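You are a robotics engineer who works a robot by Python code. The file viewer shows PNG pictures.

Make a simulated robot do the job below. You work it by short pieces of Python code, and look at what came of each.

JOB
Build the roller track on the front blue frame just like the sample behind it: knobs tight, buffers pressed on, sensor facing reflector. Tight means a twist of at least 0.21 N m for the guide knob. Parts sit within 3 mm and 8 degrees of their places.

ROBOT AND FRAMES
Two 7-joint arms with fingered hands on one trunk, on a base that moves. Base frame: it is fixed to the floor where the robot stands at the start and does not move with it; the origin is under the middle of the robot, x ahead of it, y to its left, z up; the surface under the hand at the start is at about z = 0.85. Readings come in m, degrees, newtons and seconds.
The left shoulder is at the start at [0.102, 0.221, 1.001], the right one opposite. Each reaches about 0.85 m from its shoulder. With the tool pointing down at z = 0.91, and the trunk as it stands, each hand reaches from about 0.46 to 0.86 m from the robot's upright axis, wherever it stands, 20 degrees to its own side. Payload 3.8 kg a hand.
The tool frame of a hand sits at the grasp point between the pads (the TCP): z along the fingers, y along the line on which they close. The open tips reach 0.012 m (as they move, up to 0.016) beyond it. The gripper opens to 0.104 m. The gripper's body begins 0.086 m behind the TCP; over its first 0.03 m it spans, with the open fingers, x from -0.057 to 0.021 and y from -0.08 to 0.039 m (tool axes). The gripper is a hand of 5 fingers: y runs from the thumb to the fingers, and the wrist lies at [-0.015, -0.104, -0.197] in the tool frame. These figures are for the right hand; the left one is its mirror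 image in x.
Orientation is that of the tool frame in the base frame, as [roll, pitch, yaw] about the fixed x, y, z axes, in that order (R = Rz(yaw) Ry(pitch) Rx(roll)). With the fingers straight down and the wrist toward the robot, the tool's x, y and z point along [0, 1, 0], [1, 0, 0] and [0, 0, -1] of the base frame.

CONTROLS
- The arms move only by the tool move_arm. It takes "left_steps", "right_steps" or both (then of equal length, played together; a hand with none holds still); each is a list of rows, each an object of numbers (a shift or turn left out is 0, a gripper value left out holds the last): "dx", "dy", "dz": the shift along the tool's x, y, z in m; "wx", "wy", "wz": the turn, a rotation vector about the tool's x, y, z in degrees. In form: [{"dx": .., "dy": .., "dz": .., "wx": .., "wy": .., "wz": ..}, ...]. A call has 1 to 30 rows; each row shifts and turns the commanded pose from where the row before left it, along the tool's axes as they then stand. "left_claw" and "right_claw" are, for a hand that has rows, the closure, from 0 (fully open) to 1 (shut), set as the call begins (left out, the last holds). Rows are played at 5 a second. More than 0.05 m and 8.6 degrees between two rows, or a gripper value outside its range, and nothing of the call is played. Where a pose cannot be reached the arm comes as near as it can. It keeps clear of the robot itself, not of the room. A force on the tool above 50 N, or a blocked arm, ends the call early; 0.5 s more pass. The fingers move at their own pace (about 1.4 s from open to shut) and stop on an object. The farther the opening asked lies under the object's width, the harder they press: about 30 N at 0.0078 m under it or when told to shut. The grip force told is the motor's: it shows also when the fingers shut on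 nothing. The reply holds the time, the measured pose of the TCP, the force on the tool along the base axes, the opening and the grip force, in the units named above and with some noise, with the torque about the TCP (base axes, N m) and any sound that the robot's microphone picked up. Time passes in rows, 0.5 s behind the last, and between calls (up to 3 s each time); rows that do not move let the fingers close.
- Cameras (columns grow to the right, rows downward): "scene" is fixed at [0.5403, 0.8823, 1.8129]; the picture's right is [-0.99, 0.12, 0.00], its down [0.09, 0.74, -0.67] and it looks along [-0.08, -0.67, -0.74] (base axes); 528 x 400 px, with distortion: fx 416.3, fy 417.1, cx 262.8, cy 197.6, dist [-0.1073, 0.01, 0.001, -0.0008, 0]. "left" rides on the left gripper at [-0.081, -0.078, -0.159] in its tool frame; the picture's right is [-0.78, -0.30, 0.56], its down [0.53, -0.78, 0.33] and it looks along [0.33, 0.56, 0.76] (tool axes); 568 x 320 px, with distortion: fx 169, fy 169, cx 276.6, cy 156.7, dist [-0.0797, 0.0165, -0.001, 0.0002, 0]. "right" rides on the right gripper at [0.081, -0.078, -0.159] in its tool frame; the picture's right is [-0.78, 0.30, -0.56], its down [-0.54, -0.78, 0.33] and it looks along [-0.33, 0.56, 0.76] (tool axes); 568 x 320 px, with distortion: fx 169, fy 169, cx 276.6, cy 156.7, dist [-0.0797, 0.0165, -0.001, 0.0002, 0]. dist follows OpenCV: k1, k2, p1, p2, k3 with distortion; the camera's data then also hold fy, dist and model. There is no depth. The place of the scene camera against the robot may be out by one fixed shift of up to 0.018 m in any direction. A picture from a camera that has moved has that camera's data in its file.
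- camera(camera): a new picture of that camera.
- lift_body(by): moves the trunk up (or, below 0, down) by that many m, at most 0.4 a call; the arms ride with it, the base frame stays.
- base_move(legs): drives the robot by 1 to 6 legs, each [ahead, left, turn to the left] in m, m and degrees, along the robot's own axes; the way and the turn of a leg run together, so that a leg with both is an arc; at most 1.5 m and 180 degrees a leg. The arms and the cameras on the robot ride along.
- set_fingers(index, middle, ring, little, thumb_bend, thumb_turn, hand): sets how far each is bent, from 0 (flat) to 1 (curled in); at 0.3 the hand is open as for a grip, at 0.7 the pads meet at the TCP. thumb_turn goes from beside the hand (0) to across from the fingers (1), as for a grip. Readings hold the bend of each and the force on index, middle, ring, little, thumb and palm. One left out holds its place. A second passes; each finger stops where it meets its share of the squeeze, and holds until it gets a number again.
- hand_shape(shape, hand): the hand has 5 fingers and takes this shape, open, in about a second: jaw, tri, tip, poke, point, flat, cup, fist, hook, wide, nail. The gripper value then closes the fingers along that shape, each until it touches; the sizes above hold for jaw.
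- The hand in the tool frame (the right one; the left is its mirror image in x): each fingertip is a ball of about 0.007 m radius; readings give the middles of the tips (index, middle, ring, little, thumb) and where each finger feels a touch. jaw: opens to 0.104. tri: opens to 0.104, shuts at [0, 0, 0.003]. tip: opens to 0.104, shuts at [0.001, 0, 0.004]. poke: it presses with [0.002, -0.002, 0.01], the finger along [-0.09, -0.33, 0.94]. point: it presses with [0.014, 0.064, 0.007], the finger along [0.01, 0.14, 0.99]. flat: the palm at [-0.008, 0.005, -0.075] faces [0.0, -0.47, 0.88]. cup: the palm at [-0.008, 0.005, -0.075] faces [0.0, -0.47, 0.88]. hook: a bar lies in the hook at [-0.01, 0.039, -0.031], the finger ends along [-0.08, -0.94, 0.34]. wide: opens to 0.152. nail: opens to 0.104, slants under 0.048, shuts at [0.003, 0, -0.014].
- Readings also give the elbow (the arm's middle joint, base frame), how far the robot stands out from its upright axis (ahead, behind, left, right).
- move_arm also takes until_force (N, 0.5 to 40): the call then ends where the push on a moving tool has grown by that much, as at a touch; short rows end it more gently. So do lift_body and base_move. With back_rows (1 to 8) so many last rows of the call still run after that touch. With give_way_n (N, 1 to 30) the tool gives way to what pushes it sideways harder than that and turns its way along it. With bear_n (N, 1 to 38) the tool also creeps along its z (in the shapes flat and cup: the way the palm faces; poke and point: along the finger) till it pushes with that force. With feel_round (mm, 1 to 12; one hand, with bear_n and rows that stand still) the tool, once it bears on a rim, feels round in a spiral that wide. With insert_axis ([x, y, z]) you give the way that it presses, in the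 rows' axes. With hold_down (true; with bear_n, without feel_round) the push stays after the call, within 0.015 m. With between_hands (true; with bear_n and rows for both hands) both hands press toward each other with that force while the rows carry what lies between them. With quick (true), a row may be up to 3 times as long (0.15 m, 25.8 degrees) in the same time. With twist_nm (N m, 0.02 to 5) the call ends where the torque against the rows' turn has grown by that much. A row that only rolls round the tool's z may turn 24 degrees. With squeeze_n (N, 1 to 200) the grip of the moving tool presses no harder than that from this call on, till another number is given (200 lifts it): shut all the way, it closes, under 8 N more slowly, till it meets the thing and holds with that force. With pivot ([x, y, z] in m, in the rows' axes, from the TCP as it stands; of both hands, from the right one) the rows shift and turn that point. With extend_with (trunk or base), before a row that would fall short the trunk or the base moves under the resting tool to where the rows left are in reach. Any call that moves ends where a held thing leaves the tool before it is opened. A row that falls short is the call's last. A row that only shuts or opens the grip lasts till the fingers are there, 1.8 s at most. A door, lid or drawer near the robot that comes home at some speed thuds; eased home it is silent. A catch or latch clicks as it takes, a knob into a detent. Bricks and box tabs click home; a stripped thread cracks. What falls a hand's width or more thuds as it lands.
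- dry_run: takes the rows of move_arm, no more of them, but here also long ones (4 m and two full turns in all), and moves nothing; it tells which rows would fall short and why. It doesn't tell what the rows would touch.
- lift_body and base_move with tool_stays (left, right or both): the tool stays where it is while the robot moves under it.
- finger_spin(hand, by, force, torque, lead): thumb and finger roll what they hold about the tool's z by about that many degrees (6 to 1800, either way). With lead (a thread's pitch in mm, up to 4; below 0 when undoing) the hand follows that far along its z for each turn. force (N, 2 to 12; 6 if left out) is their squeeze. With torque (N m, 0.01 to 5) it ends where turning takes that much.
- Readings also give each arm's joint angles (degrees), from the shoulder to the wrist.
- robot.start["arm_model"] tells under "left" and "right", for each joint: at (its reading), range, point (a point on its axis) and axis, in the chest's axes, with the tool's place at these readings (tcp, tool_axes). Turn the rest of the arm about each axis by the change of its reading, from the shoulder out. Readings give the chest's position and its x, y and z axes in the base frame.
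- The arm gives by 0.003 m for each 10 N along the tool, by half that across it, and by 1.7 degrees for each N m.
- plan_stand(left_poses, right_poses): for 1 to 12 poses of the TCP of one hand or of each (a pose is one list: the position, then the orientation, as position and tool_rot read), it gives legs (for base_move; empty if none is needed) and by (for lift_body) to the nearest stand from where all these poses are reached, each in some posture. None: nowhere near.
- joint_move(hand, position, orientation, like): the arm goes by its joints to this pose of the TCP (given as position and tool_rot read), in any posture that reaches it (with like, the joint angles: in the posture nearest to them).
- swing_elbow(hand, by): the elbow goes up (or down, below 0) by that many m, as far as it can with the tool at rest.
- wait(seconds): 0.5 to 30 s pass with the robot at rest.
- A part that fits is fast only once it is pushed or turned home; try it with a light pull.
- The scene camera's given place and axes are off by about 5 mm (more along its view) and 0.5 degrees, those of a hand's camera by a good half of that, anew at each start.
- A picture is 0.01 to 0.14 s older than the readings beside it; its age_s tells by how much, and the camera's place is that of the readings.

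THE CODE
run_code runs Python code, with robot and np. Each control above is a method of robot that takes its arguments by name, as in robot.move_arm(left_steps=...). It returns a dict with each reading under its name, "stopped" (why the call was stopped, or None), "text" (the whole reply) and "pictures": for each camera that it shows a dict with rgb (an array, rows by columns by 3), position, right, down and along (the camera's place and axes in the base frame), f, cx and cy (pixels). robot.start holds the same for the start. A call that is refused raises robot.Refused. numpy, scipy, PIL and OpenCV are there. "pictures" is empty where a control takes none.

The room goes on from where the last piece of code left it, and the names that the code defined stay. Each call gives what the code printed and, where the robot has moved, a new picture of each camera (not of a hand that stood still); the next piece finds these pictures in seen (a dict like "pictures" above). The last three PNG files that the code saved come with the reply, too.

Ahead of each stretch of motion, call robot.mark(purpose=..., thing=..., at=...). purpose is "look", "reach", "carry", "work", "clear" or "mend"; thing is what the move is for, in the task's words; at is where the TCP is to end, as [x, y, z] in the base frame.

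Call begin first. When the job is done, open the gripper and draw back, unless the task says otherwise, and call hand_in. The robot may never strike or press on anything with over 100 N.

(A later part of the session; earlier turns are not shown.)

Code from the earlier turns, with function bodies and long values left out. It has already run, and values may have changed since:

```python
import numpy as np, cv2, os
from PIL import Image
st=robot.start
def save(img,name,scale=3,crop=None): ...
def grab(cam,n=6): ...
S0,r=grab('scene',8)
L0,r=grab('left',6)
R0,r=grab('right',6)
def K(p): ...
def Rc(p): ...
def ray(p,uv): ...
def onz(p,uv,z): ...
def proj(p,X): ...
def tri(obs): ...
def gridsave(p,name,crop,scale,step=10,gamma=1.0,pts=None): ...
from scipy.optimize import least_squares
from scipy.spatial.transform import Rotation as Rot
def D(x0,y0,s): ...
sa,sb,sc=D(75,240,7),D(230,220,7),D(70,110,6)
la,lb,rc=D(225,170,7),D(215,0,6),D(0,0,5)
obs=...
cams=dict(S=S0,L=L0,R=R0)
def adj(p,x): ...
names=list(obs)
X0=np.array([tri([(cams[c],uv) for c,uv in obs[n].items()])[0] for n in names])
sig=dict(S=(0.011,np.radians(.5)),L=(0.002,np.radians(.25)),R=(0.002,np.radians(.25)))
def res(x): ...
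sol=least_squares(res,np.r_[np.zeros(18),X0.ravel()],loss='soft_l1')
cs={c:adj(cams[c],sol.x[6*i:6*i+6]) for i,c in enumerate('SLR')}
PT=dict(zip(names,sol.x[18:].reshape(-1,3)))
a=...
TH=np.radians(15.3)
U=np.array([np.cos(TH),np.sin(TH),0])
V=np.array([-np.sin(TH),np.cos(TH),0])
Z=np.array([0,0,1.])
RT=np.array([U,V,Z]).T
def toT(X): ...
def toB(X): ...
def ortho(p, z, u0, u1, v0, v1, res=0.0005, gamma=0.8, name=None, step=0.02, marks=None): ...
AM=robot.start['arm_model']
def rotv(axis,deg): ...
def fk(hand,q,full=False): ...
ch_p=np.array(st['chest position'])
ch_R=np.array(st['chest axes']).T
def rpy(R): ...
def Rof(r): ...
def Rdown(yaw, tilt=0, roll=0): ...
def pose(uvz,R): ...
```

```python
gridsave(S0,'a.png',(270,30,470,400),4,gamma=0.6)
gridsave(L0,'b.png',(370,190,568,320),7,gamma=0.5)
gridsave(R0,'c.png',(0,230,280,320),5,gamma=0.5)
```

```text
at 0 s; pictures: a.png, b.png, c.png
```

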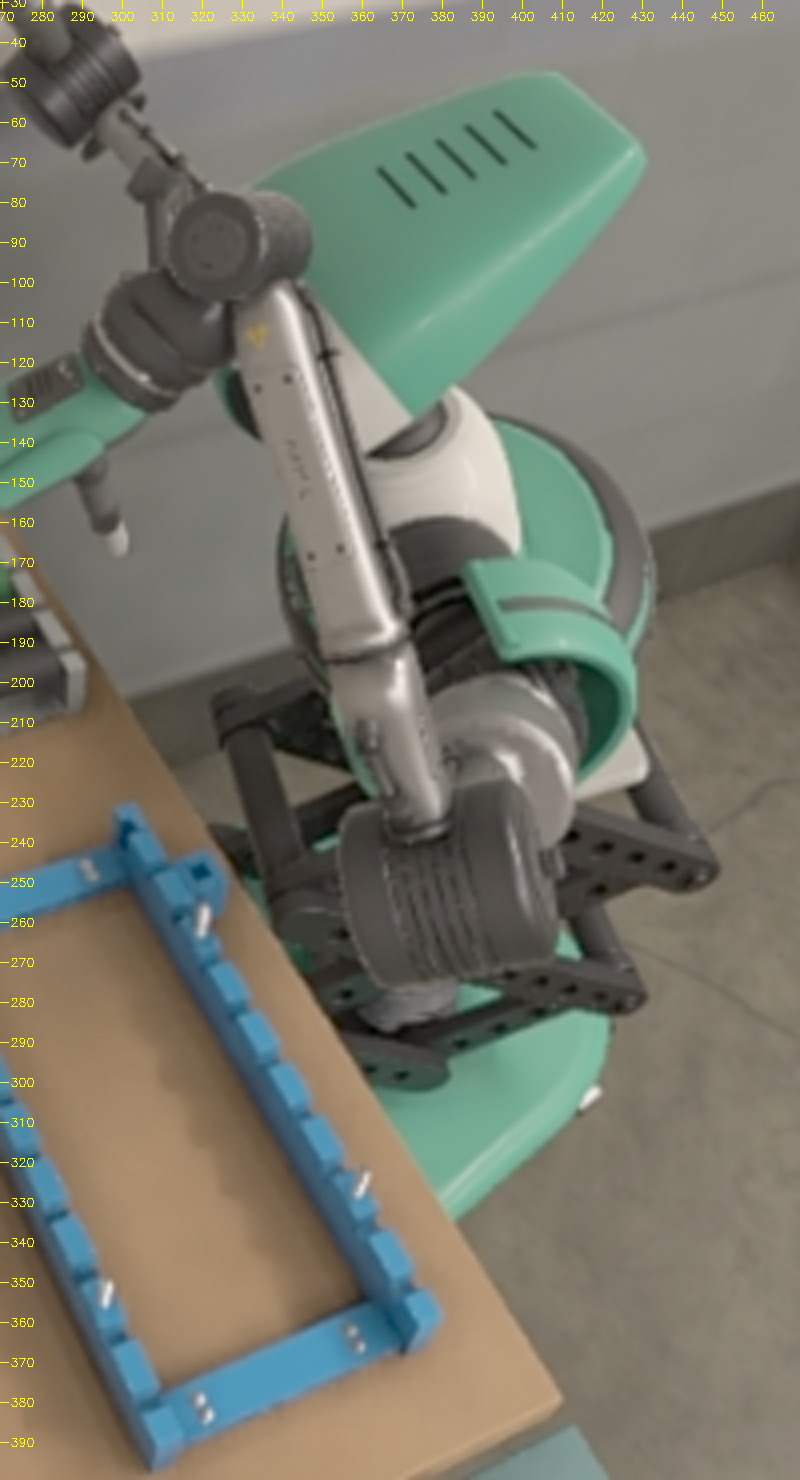

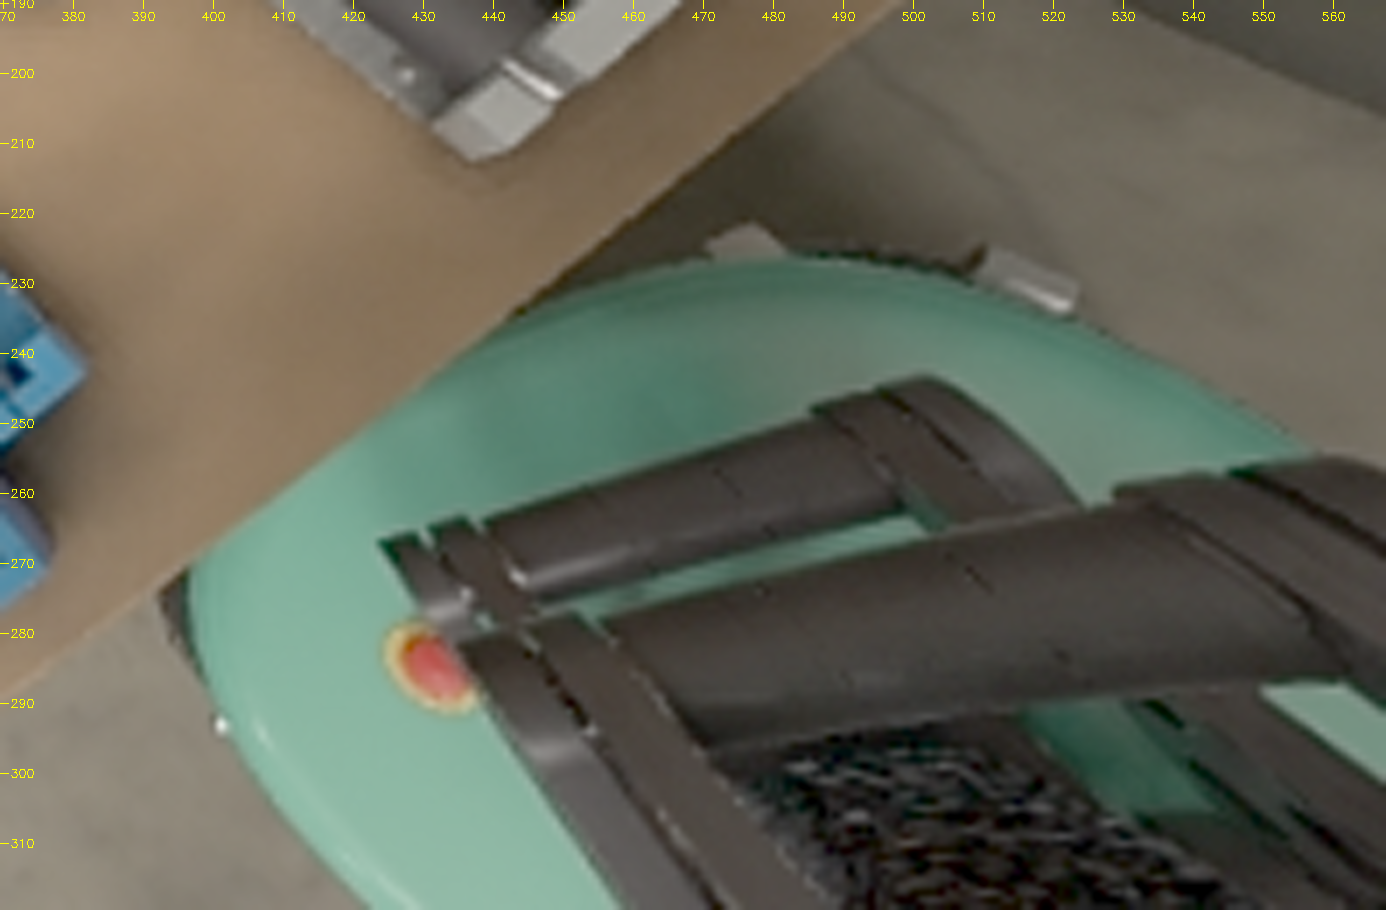

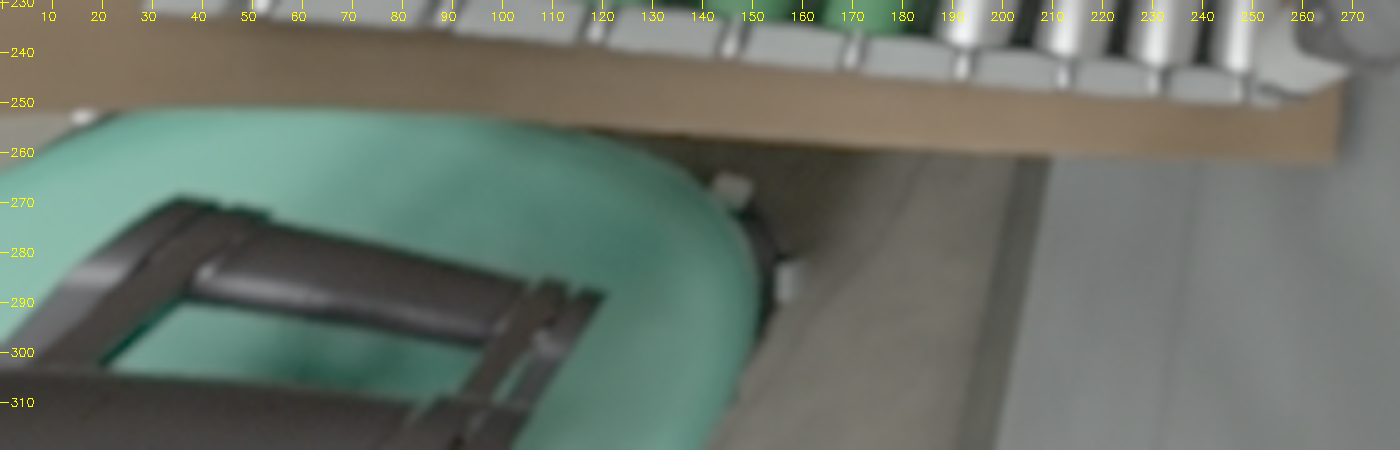

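```python
sa2=D(270,30,4); lb2=D(370,190,7); rc2=D(0,230,5)
print(tri([(cs['S'],sa2(236,708)),(cs['L'],lb2(1385,520))]))
print(tri([(cs['S'],sa2(312,918)),(cs['L'],lb2(500,700))]))
print('lower bar',tri([(cs['R'],rc2(170,215)),(cs['L'],lb2(395,560))]),tri([(cs['R'],rc2(595,305)),(cs['L'],lb2(935,390))]))
print('base wheel',tri([(cs['R'],rc2(732,190)),(cs['L'],lb2(745,240))]),tri([(cs['R'],rc2(82,117)),(cs['L'],lb2(222,725))]))
for z in (0.75,0.8,0.85): print(z,onz(cs['S'],[sa2(277,580),sa2(657,590)],z))
print('table corner',toT(onz(cs['S'],sa2(562,1402),0.85)), toT(onz(cs['R'],rc2(1337,163),0.85)))
CH_R0=ch_R.copy(); CH_P0=ch_p-np.array([-0.0007,-0.0015,0])
def chest(stand,dz=0):
    # stand: (u,v,heading rel. to table)
    Rz=rotv([0,0,1],stand[2]+15.3); p=toB([stand[0],stand[1],0])
    return p+Rz@(CH_P0+np.array([0,0,dz])),Rz@CH_R0
def ik(hand,P,R,ch,q0,it=60,w=0.02,qref=None):
    cp,cR=ch; Pc=cR.T@(P-cp); Rc_=cR.T@R
    lo,hi=np.array(AM[hand]['range']).T; q=np.array(q0,float); mid=(lo+hi)/2
    for i in range(it):
        p,r,pts,axs=fk(hand,q,True)
        e=np.r_[Pc-p,0.25*Rot.from_matrix(Rc_@r.T).as_rotvec()]
        J=np.r_[np.cross(axs,p-pts).T,0.25*axs.T]
        free=np.ones(7,bool)
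        for k in range(3):
            Jf=J*free; Ji=Jf.T@np.linalg.inv(Jf@Jf.T+1e-4*np.eye(6))
            g=-w*np.radians(hi-lo)/2*((q-mid)/((hi-lo)/2))**5*free
            dq=np.degrees(Ji@e+(np.eye(7)-Ji@Jf)@g*(i<it-8))
            hit=((q<=lo+1e-6)&(dq<0))|((q>=hi-1e-6)&(dq>0))
            if not (hit&free).any(): break
            free&=~hit
        dq*=min(1,15/max(1e-9,abs(dq).max())); q=np.clip(q+dq,lo,hi)
    p,r=fk(hand,q)
    return q,np.linalg.norm(Pc-p),np.degrees(np.linalg.norm(Rot.from_matrix(Rc_@r.T).as_rotvec()))
QL=np.array(st['left_joint angles']);QR=np.array(st['right_joint angles'])
def test(hand,uvz,R,stand,dz=0,q0=None):
    ch=chest(stand,dz); q,ep,er=ik(hand,toB(uvz),R,ch,q0 if q0 is not None else (QL if hand=='left' else QR))
    el=toT(ch[1]@fk(hand,q,True)[2][3]+ch[0])
    return '%s %s e=%.3f %.1f q=%s elbow=%s'%(hand,np.round(uvz,3),ep,er,q.round(0),el.round(2))
for dz in(0,0.15):
  for sv in (0,-0.1):
    print('stand',sv,dz)
    for uvz,R in (([0.459,0.463,0.89],Rdown(-90)),([0.459,0.463,0.89],Rdown(-90,38)),([0.459,0.463,0.89],Rdown(-90,-38)),([0.459,0.143,0.89],Rdown(-90,38)),([0.459,0.143,0.89],Rdown(-90,-38)),([0.4335,-0.067,0.89],Rdown(-90)),([0.4335,-0.305,0.89],Rdown(-90)),([0.4335,-0.448,0.89],Rdown(-90))):
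        print(test('left',uvz,R,(0,sv,0),dz))
```

```text
(array([ 0.1604, -0.1187,  0.636 ]), [array([-1.5,  0.2]), array([4.9, 3.7])])
(array([0.1535, 0.1264, 0.6395]), [array([-2.1,  0.3]), array([1.9, 3.3])])
lower bar (array([0.168 , 0.126 , 0.4056]), [array([-0.1,  0.1]), array([-0.1, -0.1])]) (array([ 0.1756, -0.1218,  0.4291]), [array([ 0., -0.]), array([0., 0.])])
base wheel (array([ 0.2276, -0.1731,  0.1877]), [array([ 0., -0.]), array([0., 0.])]) (array([0.1181, 0.2715, 0.2191]), [array([-23.9,  15.3]), array([ -4.6, -10.9])])
0.75 [[ 0.1164 -0.1723  0.75  ]
 [-0.2393 -0.116   0.75  ]]
0.8 [[ 0.136  -0.1234  0.8   ]
 [-0.2032 -0.0697  0.8   ]]
0.85 [[ 0.1556 -0.0745  0.85  ]
 [-0.1671 -0.0234  0.85  ]]
table corner [0.3108 0.5484 0.85  ] [ 0.3078 -0.5427  0.85  ]
stand 0 0
left [0.459 0.463 0.89 ] e=0.000 0.0 q=[ 111.   85.  -78.   80.  126. -104.  -85.] elbow=[0.16 0.51 1.01]
left [0.459 0.463 0.89 ] e=0.000 0.0 q=[ 117.   82.  -80.  102.   94. -107.  -69.] elbow=[0.17 0.51 1.01]
left [0.459 0.463 0.89 ] e=0.000 0.0 q=[  92.   79.  -71.   55.  160. -114.  -97.] elbow=[0.19 0.5  0.98]
left [0.459 0.143 0.89 ] e=0.000 0.0 q=[122.  42. -87. 110. 103. -99. -21.] elbow=[0.33 0.4  1.06]
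left [0.459 0.143 0.89 ] e=0.000 0.0 q=[ 90.  79. -73. 113. 158. -58. -80.] elbow=[0.19 0.5  0.98]
left [ 0.434 -0.067  0.89 ] e=0.000 0.0 q=[107.  30. -74. 111. 100. -68.  -9.] elbow=[0.37 0.35 1.  ]
left [ 0.434 -0.305  0.89 ] e=0.000 0.0 q=[113. -16. -78.  66.  94. -65.  -9.] elbow=[0.37 0.11 1.02]
left [ 0.434 -0.448  0.89 ] e=0.100 17.1 q=[125. -23. -97.  53. 109. -41.  -2.] elbow=[0.35 0.08 1.07]
stand -0.1 0
left [0.459 0.463 0.89 ] e=0.000 0.0 q=[ 122.   77.  -90.   51.  121. -115. -104.] elbow=[0.2  0.4  1.02]
left [0.459 0.463 0.89 ] e=0.000 0.0 q=[ 117.   84.  -80.   87.   89. -107.  -87.] elbow=[0.16 0.41 1.01]
left [0.459 0.463 0.89 ] e=0.036 9.5 q=[ 123.   79. -111.   43.  164. -115. -107.] elbow=[0.19 0.4  1.01]
left [0.459 0.143 0.89 ] e=0.000 0.0 q=[ 121.   59.  -85.  114.  102. -102.  -33.] elbow=[0.28 0.36 1.04]
left [0.459 0.143 0.89 ] e=0.000 0.0 q=[ 94.  86. -78. 103. 163. -73. -88.] elbow=[0.15 0.41 0.99]
left [ 0.434 -0.067  0.89 ] e=0.000 0.0 q=[105.  49. -70. 119. 108. -71. -20.] elbow=[0.32 0.32 1.  ]
left [ 0.434 -0.305  0.89 ] e=0.000 0.0 q=[110.   4. -77.  90.  94. -66.  -4.] elbow=[0.4  0.12 1.01]
left [ 0.434 -0.448  0.89 ] e=0.009 1.9 q=[120. -23. -86.  55. 105. -58. -12.] elbow=[ 0.36 -0.02  1.05]
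stand 0 0.15
left [0.459 0.463 0.89 ] e=0.000 0.0 q=[101.  86. -91.  81. 128. -85. -99.] elbow=[0.15 0.51 1.14]
left [0.459 0.463 0.89 ] e=0.000 0.0 q=[101.  85. -88. 106.  87. -85. -69.] elbow=[0.16 0.51 1.14]
left [0.459 0.463 0.89 ] e=0.037 9.4 q=[ 141.   86. -147.   71.  164.  -93. -119.] elbow=[0.15 0.51 1.15]
left [0.459 0.143 0.89 ] e=0.000 0.0 q=[105.  43. -93. 113.  85. -87. -20.] elbow=[0.34 0.4  1.13]
left [0.459 0.143 0.89 ] e=0.000 0.0 q=[ 65.  72. -68. 105. 155. -55. -99.] elbow=[0.19 0.49 1.08]
left [ 0.434 -0.067  0.89 ] e=0.000 0.0 q=[ 95.  32. -86. 112.  86. -55. -13.] elbow=[0.36 0.35 1.09]
left [ 0.434 -0.305  0.89 ] e=0.000 0.0 q=[ 97. -15. -89.  67.  84. -53. -10.] elbow=[0.37 0.12 1.1 ]
left [ 0.434 -0.448  0.89 ] e=0.129 15.2 q=[101. -23. -98.  50.  87. -41.  -1.] elbow=[0.36 0.08 1.11]
stand -0.1 0.15
left [0.459 0.463 0.89 ] e=0.000 0.0 q=[  99.   78.  -89.   53.  127.  -98. -115.] elbow=[0.19 0.4  1.13]
left [0.459 0.463 0.89 ] e=0.000 0.0 q=[102.  87. -89.  91.  89. -84. -86.] elbow=[0.15 0.41 1.14]
left [0.459 0.463 0.89 ] e=0.037 8.8 q=[  88.   69.  -95.   28.  164. -115. -126.] elbow=[0.23 0.39 1.1 ]
left [0.459 0.143 0.89 ] e=0.000 0.0 q=[103.  60. -90. 118.  84. -87. -33.] elbow=[0.27 0.36 1.13]
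left [0.459 0.143 0.89 ] e=0.000 0.0 q=[  63.   78.  -65.   95.  160.  -70. -106.] elbow=[0.17 0.4  1.1 ]
left [ 0.434 -0.067  0.89 ] e=0.000 0.0 q=[ 93.  51. -84. 120.  93. -56. -26.] elbow=[0.3  0.33 1.1 ]
left [ 0.434 -0.305  0.89 ] e=0.000 0.0 q=[ 98.   6. -89.  91.  83. -53.  -6.] elbow=[0.39 0.12 1.09]
left [ 0.434 -0.448  0.89 ] e=0.010 1.5 q=[ 95. -23. -85.  55.  81. -54. -13.] elbow=[ 0.35 -0.02  1.09]
at 0 s; pictures: none, as the robot has not moved
```

```python
print('wall/floor',toT(onz(cs['R'],[(204,262),(192,316)],0.0)), toT(onz(cs['S'],[sa2(660,600),sa2(790,565),sa2(150,770)],0.0)))
MOUNT={}
def mount(hand):
    s=1 if hand=='right' else -1
    p=robot.start['pictures'][hand]; Rt=Rof(robot.start[hand+'_tool_rot'])
    return Rt.T@(p['position']-np.array(robot.start[hand+'_position'])),Rt.T@Rc(p).T
for h in('left','right'): print(h,mount(h))
def grab(cam,n=6):
    ims=[];ps=[];Rs=[]
    for i in range(n):
        p=robot.camera(camera=cam)['pictures'][cam]; ims.append(p['rgb'].astype(np.float32)); ps.append(p['position']); Rs.append(Rc(p))
    q=dict(p); q['f32']=np.mean(ims,0); q['rgb']=np.clip(q['f32']+.5,0,255).astype(np.uint8)
    q['position']=np.mean(ps,0); u,s,vt=np.linalg.svd(np.mean(Rs,0)); Rm=u@vt
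    q['right'],q['down'],q['along']=Rm; q['cam']=cam
    q['sd']=(np.std(ps,0),np.degrees(np.std([Rot.from_matrix(np.array(r).T@Rm).as_rotvec() for r in Rs],0)))
    return q
L0=grab('left',10); R0=grab('right',10); S0=grab('scene',8)
print(L0['position'],L0['sd'],R0['position'],R0['sd'])
for stand in((0,0,-15.3),(0.04,-0.02,-15.3)):
  for dz in(0.13,):
    print('stand',stand,dz)
    for uvz,R in (([0.459,0.463,0.89],Rdown(-90)),([0.459,0.423,0.89],Rdown(-90,38)),([0.459,0.423,0.96],Rdown(-90,38)),([0.459,0.143,0.89],Rdown(-90,38)),([0.4335,-0.067,0.89],Rdown(-90)),([0.4335,-0.305,0.89],Rdown(-90)),([0.4335,-0.448,0.89],Rdown(-90)),([0.4335,-0.448,0.89],Rdown(-90,15)),([0.782,0.024,0.86],Rdown(-40)),([0.689,-0.264,0.87],Rdown(-50))):
        print(test('left',uvz,R,stand,dz))
ps=[pose(a,b) for a,b in (([0.459,0.463,0.89],Rdown(-90)),([0.459,0.423,0.89],Rdown(-90,38)),([0.459,0.143,0.89],Rdown(-90,38)),([0.4335,-0.448,0.89],Rdown(-90)))]
print(robot.plan_stand(left_poses=ps)['text'])
```

```text
wall/floor [[ 0.1875 -0.5602  0.    ]
 [-0.1175 -0.5553  0.    ]] [[-0.9568 -0.5558  0.    ]
 [-1.2151 -0.5376  0.    ]
 [-0.0522 -0.5611  0.    ]]
left (array([-0.0811, -0.0793, -0.1597]), array([[-0.7769,  0.5337,  0.334 ],
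       [-0.2946, -0.7769,  0.5565],
       [ 0.5564,  0.3339,  0.7608]]))
right (array([ 0.0836, -0.0782, -0.1597]), array([[-0.778 , -0.5321, -0.334 ],
       [ 0.2935, -0.778 ,  0.5553],
       [-0.5554,  0.334 ,  0.7616]]))
[0.3503 0.1406 1.3535] (array([0., 0., 0.]), array([0., 0., 0.])) [ 0.4219 -0.1217  1.3608] (array([0., 0., 0.]), array([0., 0., 0.]))
stand (0, 0, -15.3) 0.13
left [0.459 0.463 0.89 ] e=0.000 0.0 q=[ 118.  112. -102.   86.  123.  -93. -100.] elbow=[0.16 0.48 1.11]
left [0.459 0.423 0.89 ] e=0.000 0.0 q=[103. 111. -89. 118.  89. -85. -67.] elbow=[0.16 0.48 1.14]
left [0.459 0.423 0.96 ] e=0.000 0.0 q=[106. 110. -79. 117.  94. -97. -68.] elbow=[0.16 0.48 1.14]
left [0.459 0.143 0.89 ] e=0.000 0.0 q=[104.  70. -89. 128.  86. -89. -17.] elbow=[0.35 0.41 1.12]
left [ 0.434 -0.067  0.89 ] e=0.000 0.0 q=[ 96.  57. -85. 127.  85. -53.  -6.] elbow=[0.39 0.36 1.09]
left [ 0.434 -0.305  0.89 ] e=0.000 0.0 q=[101.   9. -88.  88.  79. -54.   5.] elbow=[0.44 0.13 1.09]
left [ 0.434 -0.448  0.89 ] e=0.006 1.0 q=[103. -23. -90.  43.  91. -50. -11.] elbow=[ 0.37 -0.02  1.1 ]
left [ 0.434 -0.448  0.89 ] e=0.046 6.8 q=[103. -23. -88.  42.  85. -62.  -6.] elbow=[ 0.37 -0.02  1.11]
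left [0.782 0.024 0.86 ] e=0.000 0.0 q=[ 97.  39. -82.  61.  84. -49.  -3.] elbow=[0.43 0.28 1.08]
left [ 0.689 -0.264  0.87 ] e=0.000 0.0 q=[100.  -0. -84.  42.  74. -51.   9.] elbow=[0.43 0.08 1.09]
stand (0.04, -0.02, -15.3) 0.13
left [0.459 0.463 0.89 ] e=0.000 0.0 q=[ 119.  118. -101.   88.  121.  -97. -103.] elbow=[0.16 0.46 1.1 ]
left [0.459 0.423 0.89 ] e=0.000 0.0 q=[104. 120. -90. 123.  89. -85. -72.] elbow=[0.15 0.46 1.14]
left [0.459 0.423 0.96 ] e=0.000 0.0 q=[106. 120. -79. 122.  95. -96. -72.] elbow=[0.16 0.46 1.14]
left [0.459 0.143 0.89 ] e=0.000 0.0 q=[103.  77. -88. 137.  86. -89. -15.] elbow=[0.36 0.41 1.12]
left [ 0.434 -0.067  0.89 ] e=0.000 0.0 q=[ 96.  63. -85. 137.  81. -52.  -1.] elbow=[0.41 0.36 1.1 ]
left [ 0.434 -0.305  0.89 ] e=0.000 0.0 q=[102.  13. -90.  99.  74. -53.  15.] elbow=[0.49 0.13 1.09]
left [ 0.434 -0.448  0.89 ] e=0.000 0.0 q=[101. -18. -88.  58.  80. -53.   1.] elbow=[ 0.42 -0.02  1.09]
left [ 0.434 -0.448  0.89 ] e=0.033 5.4 q=[109. -23. -95.  48.  93. -61.   0.] elbow=[ 0.41 -0.04  1.13]
left [0.782 0.024 0.86 ] e=0.000 0.0 q=[ 97.  49. -84.  77.  80. -48.   5.] elbow=[0.45 0.31 1.09]
left [ 0.689 -0.264  0.87 ] e=0.000 0.0 q=[100.  11. -87.  64.  68. -52.  23.] elbow=[0.48 0.12 1.09]
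legs: [[0.075, 0.0, 0.0]]
by: 0.0
at 0 s; pictures: scene
```

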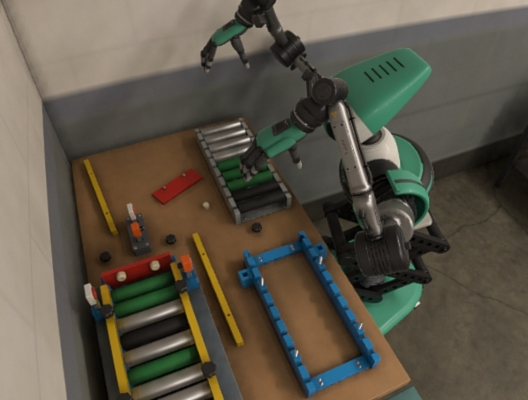

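```python
LOG=[]
def show(r,h=None):
    global last
    last=r; LOG.append(r)
    print('t',r.get('clock'),'stopped:',r['stopped'])
    for hh in (('left','right') if h is None else (h,)):
        if hh+'_position' in r:
            print(hh,'uvz',toT(r[hh+'_position']),'F',np.round(toT(r[hh+'_force']),1),'T',np.round(toT(r[hh+'_ft_torque']),2),'w',r[hh+'_grip_width'],'gf',r[hh+'_grasp_force'],'ff',r[hh+'_finger forces'],'q',r[hh+'_joint angles'],'elb',np.round(toT(r[hh+'_elbow']),3))
    for k in r:
        if 'sound' in k or 'heard' in k: print(k,r[k])
robot.mark(purpose='reach',thing='black roller',at=list(toB([0.4335,-0.067,0.897])))
r=robot.lift_body(by=0.13); print(r['text']); show(r)
```

```text
clock: 2.2
left_position: [0.4293, 0.2226, 1.3224]
left_tool_rot: [-179.6, 0.0, 90.1]
left_force: [0.0, 0.2, 0.2]
left_ft_torque: [0.0, -0.01, 0.02]
left_grip_width: 0.1042
left_grasp_force: 0.0
left_shape: jaw
left_bend: [0.3, 0.3, 0.3, 0.3, 0.3, 0.97]
left_finger forces: [0.0, 0.0, 0.1, 0.0, 0.0, 0.0]
left_fingertips: [[-0.005, 0.0579, 0.0034], [0.0106, 0.0589, 0.0039], [0.0284, 0.0597, -0.0001], [0.0427, 0.0567, -0.0191], [0.0001, -0.0587, 0.0018]]
left_joint angles: [128.0, 49.2, -60.1, 95.6, 88.0, -115.3, 45.0]
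left_elbow: [0.2234, 0.4253, 1.2704]
right_position: [0.5011, -0.206, 1.3289]
right_tool_rot: [-179.9, 0.1, 90.1]
right_force: [1.4, -0.6, 0.6]
right_ft_torque: [0.0, 0.02, -0.02]
right_grip_width: 0.1036
right_grasp_force: 0.2
right_shape: jaw
right_bend: [0.3, 0.3, 0.3, 0.3, 0.3, 0.97]
right_finger forces: [0.0, 0.1, 0.0, 0.0, 0.0, 0.0]
right_fingertips: [[0.0066, 0.0587, 0.0026], [-0.0114, 0.0589, 0.0036], [-0.0281, 0.0587, 0.0004], [-0.0425, 0.0565, -0.0183], [-0.0003, -0.0589, 0.0017]]
right_joint angles: [127.1, 39.6, -63.4, 80.7, -99.8, 110.4, -142.1]
right_elbow: [0.2521, -0.3858, 1.2823]
trunk travel left (down, up): [-0.23, 0.226]
robot x, y, heading: [-0.0007, -0.0015, 0.0]
stands out: [0.578, 0.316, 0.503, 0.465]
chest position: [0.0092, 0.001, 1.1577]
chest axes: [[0.9908, 0.0, -0.1354], [0.0, 1.0, 0.0], [0.1354, 0.0, 0.9908]]
t 2.2 stopped: None
left uvz [0.4728 0.1014 1.3224] F [0.1 0.2 0.2] T [-0.   -0.01  0.02] w 0.1042 gf 0.0 ff [0.0, 0.0, 0.1, 0.0, 0.0, 0.0] q [128.0, 49.2, -60.1, 95.6, 88.0, -115.3, 45.0] elb [0.328 0.351 1.27 ]
right uvz [ 0.429  -0.3309  1.3289] F [ 1.2 -0.9  0.6] T [ 0.01  0.02 -0.02] w 0.1036 gf 0.2 ff [0.0, 0.1, 0.0, 0.0, 0.0, 0.0] q [127.1, 39.6, -63.4, 80.7, -99.8, 110.4, -142.1] elb [ 0.141 -0.439  1.282]
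at 2 s; pictures: scene, right, left
```

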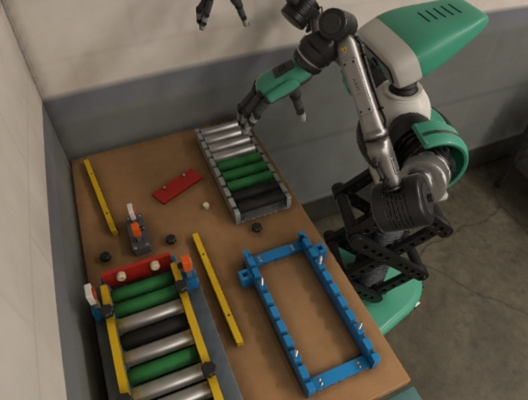

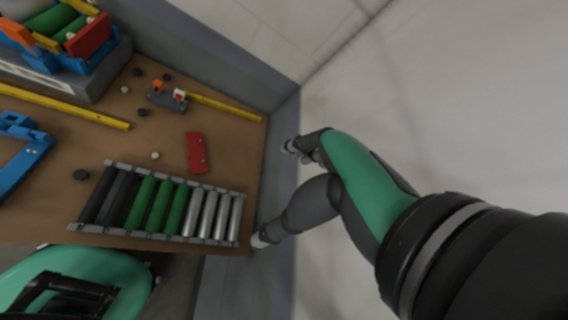

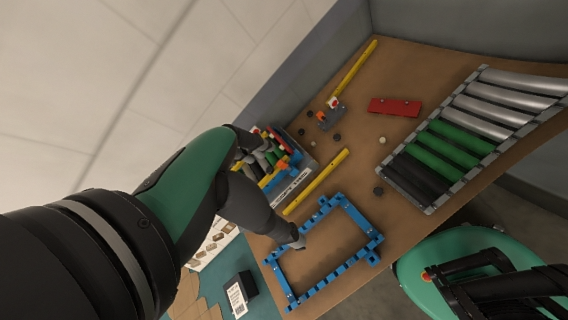

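```python
S1=grab('scene',8); L1=grab('left',6); R1=grab('right',6)
CH_R0=np.array(r['chest axes']).T; CH_P0=np.array(r['chest position'])-np.array([-0.0007,-0.0015,0])
QL=np.array(r['left_joint angles']);QR=np.array(r['right_joint angles'])
for stand in((0.06,-0.02,-15.3),(0.08,-0.03,-15.3),(0.07,-0.05,-15.3),(0.08,-0.05,-10)):
    print('stand',stand)
    for uvz,R in (([0.459,0.463,0.89],Rdown(-90)),([0.459,0.423,0.89],Rdown(-90,38)),([0.459,0.143,0.89],Rdown(-90,38)),([0.4335,-0.067,0.89],Rdown(-90)),([0.4335,-0.448,0.89],Rdown(-90)),([0.4335,-0.448,0.89],Rdown(-90,10))):
        print(test('left',uvz,R,stand,0))
gridsave(S1,'a.png',(225,50,330,160),10,gamma=0.7)
gridsave(S1,'b.png',(310,130,460,320),6,gamma=0.6)
gridsave(L1,'c.png',(170,100,340,280),6,gamma=0.7)
```

```text
stand (0.06, -0.02, -15.3)
left [0.459 0.463 0.89 ] e=0.000 0.0 q=[ 101.  112. -102.   85.  126.  -89. -105.] elbow=[0.16 0.48 1.14]
left [0.459 0.423 0.89 ] e=0.000 0.0 q=[ 80. 112. -84. 118.  90. -78. -68.] elbow=[0.17 0.47 1.18]
left [0.459 0.143 0.89 ] e=0.000 0.0 q=[ 81.  71. -80. 129.  82. -90. -17.] elbow=[0.35 0.41 1.12]
left [ 0.434 -0.067  0.89 ] e=0.000 0.0 q=[ 72.  57. -75. 129.  79. -56.  -7.] elbow=[0.39 0.36 1.08]
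left [ 0.434 -0.448  0.89 ] e=0.002 0.3 q=[ 89. -23. -90.  44.  88. -49. -10.] elbow=[ 0.37 -0.02  1.11]
left [ 0.434 -0.448  0.89 ] e=0.032 4.3 q=[ 88. -23. -87.  43.  82. -58.  -6.] elbow=[ 0.37 -0.02  1.11]
stand (0.08, -0.03, -15.3)
left [0.459 0.463 0.89 ] e=0.000 0.0 q=[ 102.  115. -103.   87.  124.  -91. -106.] elbow=[0.17 0.47 1.14]
left [0.459 0.423 0.89 ] e=0.000 0.0 q=[ 81. 117. -86. 121.  90. -77. -70.] elbow=[0.16 0.46 1.19]
left [0.459 0.143 0.89 ] e=0.000 0.0 q=[ 79.  75. -79. 134.  81. -89. -16.] elbow=[0.36 0.41 1.12]
left [ 0.434 -0.067  0.89 ] e=0.000 0.0 q=[ 71.  60. -76. 133.  77. -55.  -5.] elbow=[0.4  0.36 1.08]
left [ 0.434 -0.448  0.89 ] e=0.000 0.0 q=[ 84. -20. -84.  52.  76. -54.  -4.] elbow=[ 0.4  -0.02  1.09]
left [ 0.434 -0.448  0.89 ] e=0.023 3.5 q=[ 86. -23. -84.  46.  77. -61.  -4.] elbow=[ 0.39 -0.03  1.11]
stand (0.07, -0.05, -15.3)
left [0.459 0.463 0.89 ] e=0.000 0.0 q=[ 102.  112. -103.   80.  125.  -93. -109.] elbow=[0.17 0.45 1.14]
left [0.459 0.423 0.89 ] e=0.000 0.0 q=[ 81. 115. -86. 116.  91. -77. -74.] elbow=[0.16 0.44 1.18]
left [0.459 0.143 0.89 ] e=0.000 0.0 q=[ 79.  78. -78. 133.  82. -88. -20.] elbow=[0.33 0.4  1.13]
left [ 0.434 -0.067  0.89 ] e=0.000 0.0 q=[ 70.  64. -75. 133.  81. -54. -10.] elbow=[0.38 0.36 1.09]
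left [ 0.434 -0.448  0.89 ] e=0.000 0.0 q=[ 84. -15. -84.  59.  75. -54.  -3.] elbow=[ 0.41 -0.02  1.09]
left [ 0.434 -0.448  0.89 ] e=0.003 0.6 q=[ 91. -23. -90.  46.  86. -60.  -7.] elbow=[ 0.39 -0.05  1.12]
stand (0.08, -0.05, -10)
left [0.459 0.463 0.89 ] e=0.000 0.0 q=[  96.  105.  -99.   80.  128.  -90. -109.] elbow=[0.17 0.46 1.15]
left [0.459 0.423 0.89 ] e=0.000 0.0 q=[ 79. 108. -82. 116.  90. -78. -72.] elbow=[0.16 0.45 1.18]
left [0.459 0.143 0.89 ] e=0.000 0.0 q=[ 81.  70. -81. 130.  81. -90. -20.] elbow=[0.33 0.4  1.12]
left [ 0.434 -0.067  0.89 ] e=0.000 0.0 q=[ 71.  57. -75. 131.  80. -57. -10.] elbow=[0.37 0.36 1.08]
left [ 0.434 -0.448  0.89 ] e=0.000 0.0 q=[ 84. -23. -85.  53.  77. -54.  -7.] elbow=[ 0.39 -0.02  1.09]
left [ 0.434 -0.448  0.89 ] e=0.035 5.2 q=[ 85. -23. -84.  50.  75. -62.  -3.] elbow=[ 0.39 -0.02  1.1 ]
at 2 s; pictures: a.png, b.png, c.png
```

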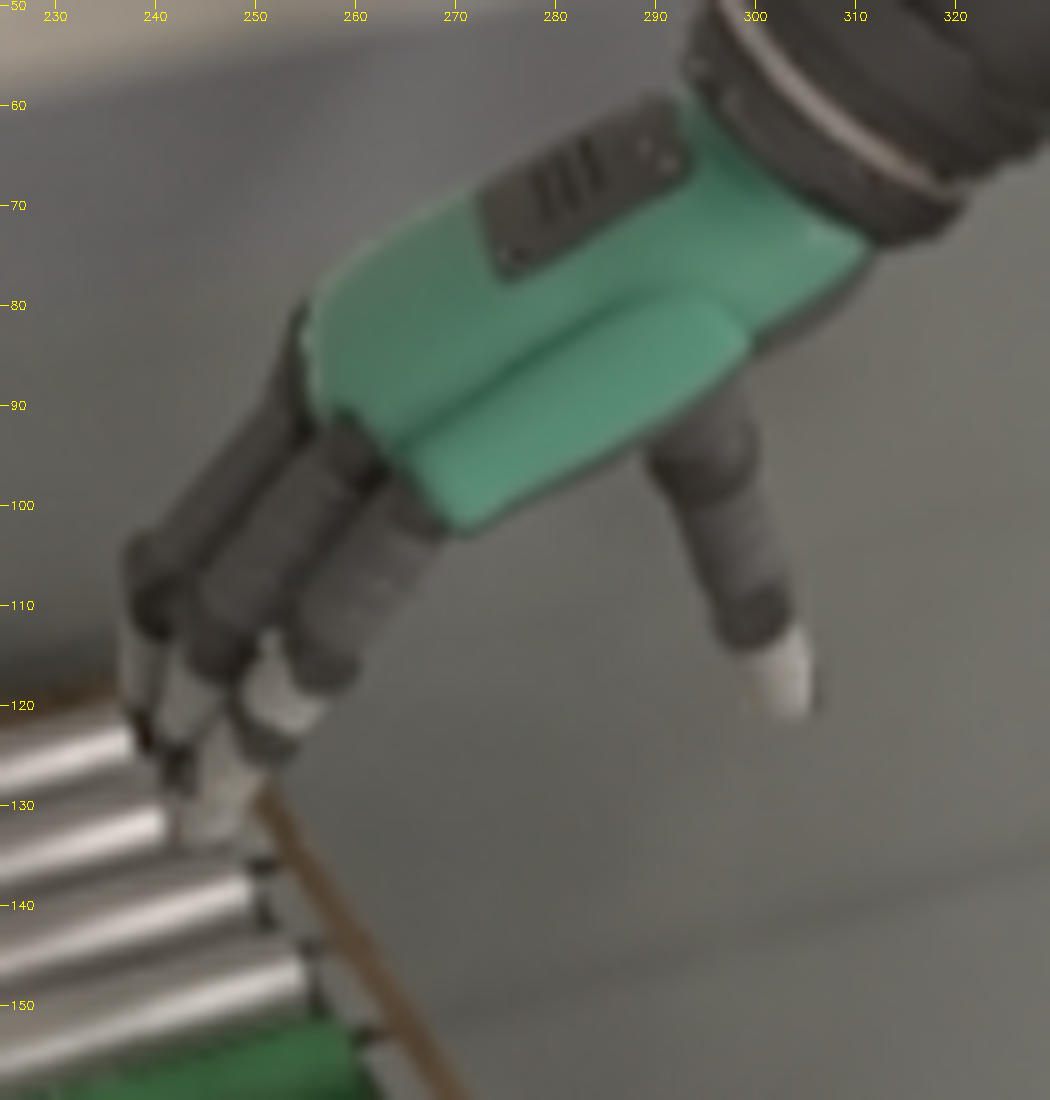

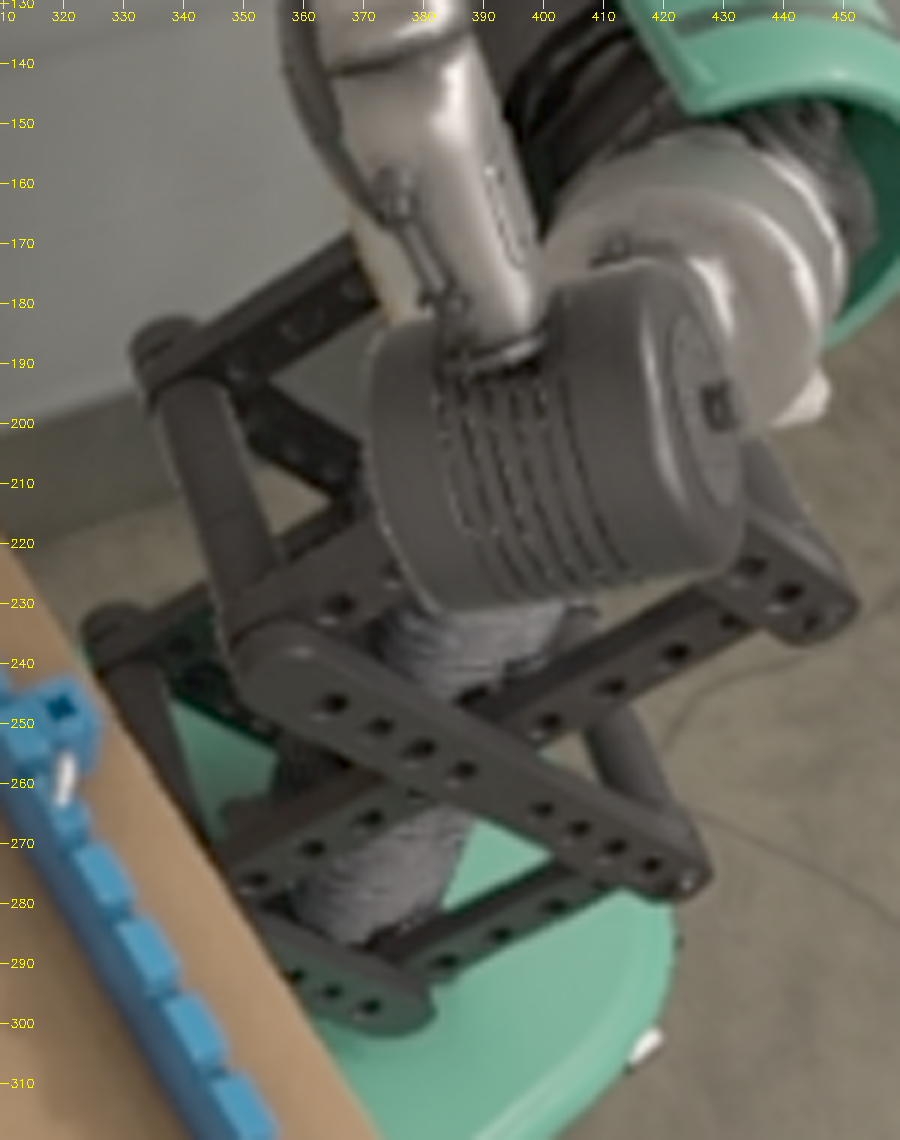

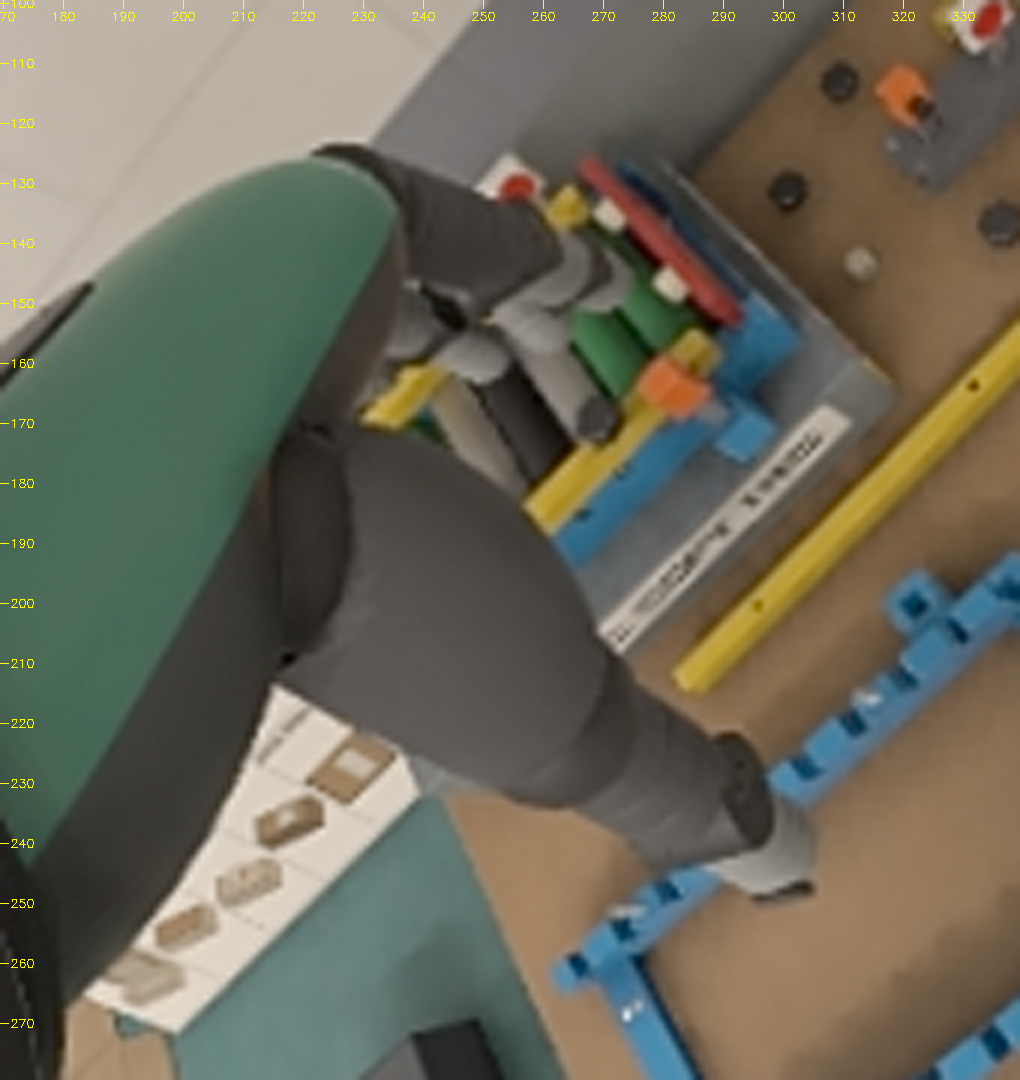

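```python
cS=sol.x[0:6].copy()
S1a=adj(S1,cS); S0a=adj(S0,cS)
sb3=D(310,130,6)
def ony(p,uv,y):
    d=ray(p,uv)[0]; return p['position']+d*(y-p['position'][1])/d[1]
print(ony(S1a,sb3(165,348),-0.135),ony(S1a,sb3(268,682),0.135),ony(S1a,sb3(235,665),0.135))
# hand camera poses with the mount corrections found so far
def handcorr(p0,x):
    Rcam=Rc(p0); return np.r_[Rcam@x[:3],Rcam@x[3:6]]
HC={'left':handcorr(robot.start['pictures']['left'],sol.x[6:12]),'right':handcorr(robot.start['pictures']['right'],sol.x[12:18])}
def fixcam(p,hc=None):
    if p['cam']=='scene': return adj(p,cS)
    c=HC[p['cam']] if hc is None else hc; Rcam=Rc(p); return adj(p,np.r_[Rcam.T@c[:3],Rcam.T@c[3:]])
def profile(p,u0,u1,vs,z,n=15):
    us=np.linspace(u0,u1,n); VV,UU=np.meshgrid(vs,us)
    uv=proj(p,toB(np.c_[UU.ravel(),VV.ravel(),np.full(UU.size,z)])).astype(np.float32)
    return cv2.remap(p['f32'],uv[:,0].reshape(UU.shape),uv[:,1].reshape(UU.shape),cv2.INTER_CUBIC).mean(0)
ims=[ortho(fixcam(p),0.889,0.32,0.54,-0.5,-0.02,res=0.0004,step=0.02,gamma=0.6) for p in (S1,L0,R0)]
Image.fromarray(np.vstack(ims)).save('a.png')
```

```text
[ 0.1286 -0.135   0.7205] [0.1426 0.135  0.7427] [0.1641 0.135  0.7619]
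at 2 s; pictures: a.png
```

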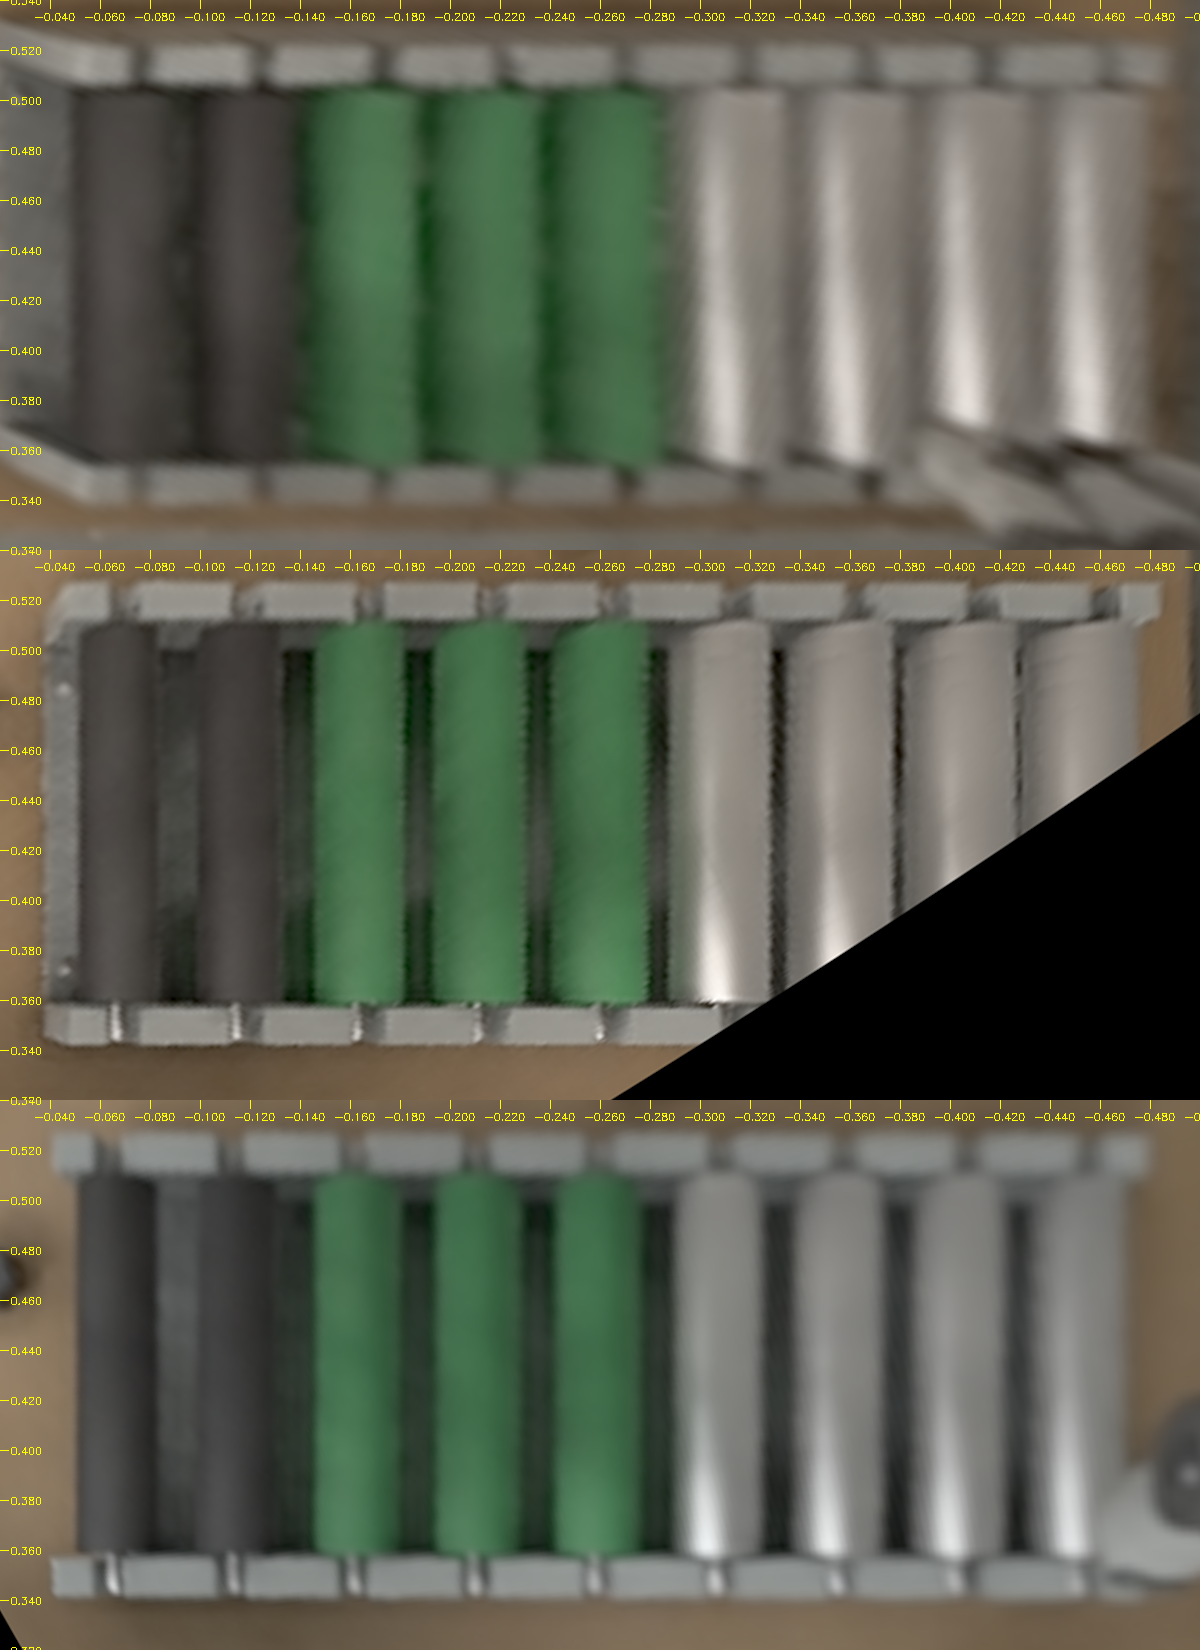

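```python
ims=[ortho(fixcam(p),0.2,-0.4,0.5,-0.65,0.5,res=0.002,step=0.1,gamma=0.6) for p in (S1,L1,R1,L0)]
Image.fromarray(np.vstack([np.hstack(ims[:2]),np.hstack(ims[2:])])).save('a.png')
gridsave(S1,'b.png',(300,280,528,400),5,gamma=0.6)
gridsave(L1,'c.png',(130,200,420,320),5,gamma=0.6)
```

```text
at 2 s; pictures: a.png, b.png, c.png
```

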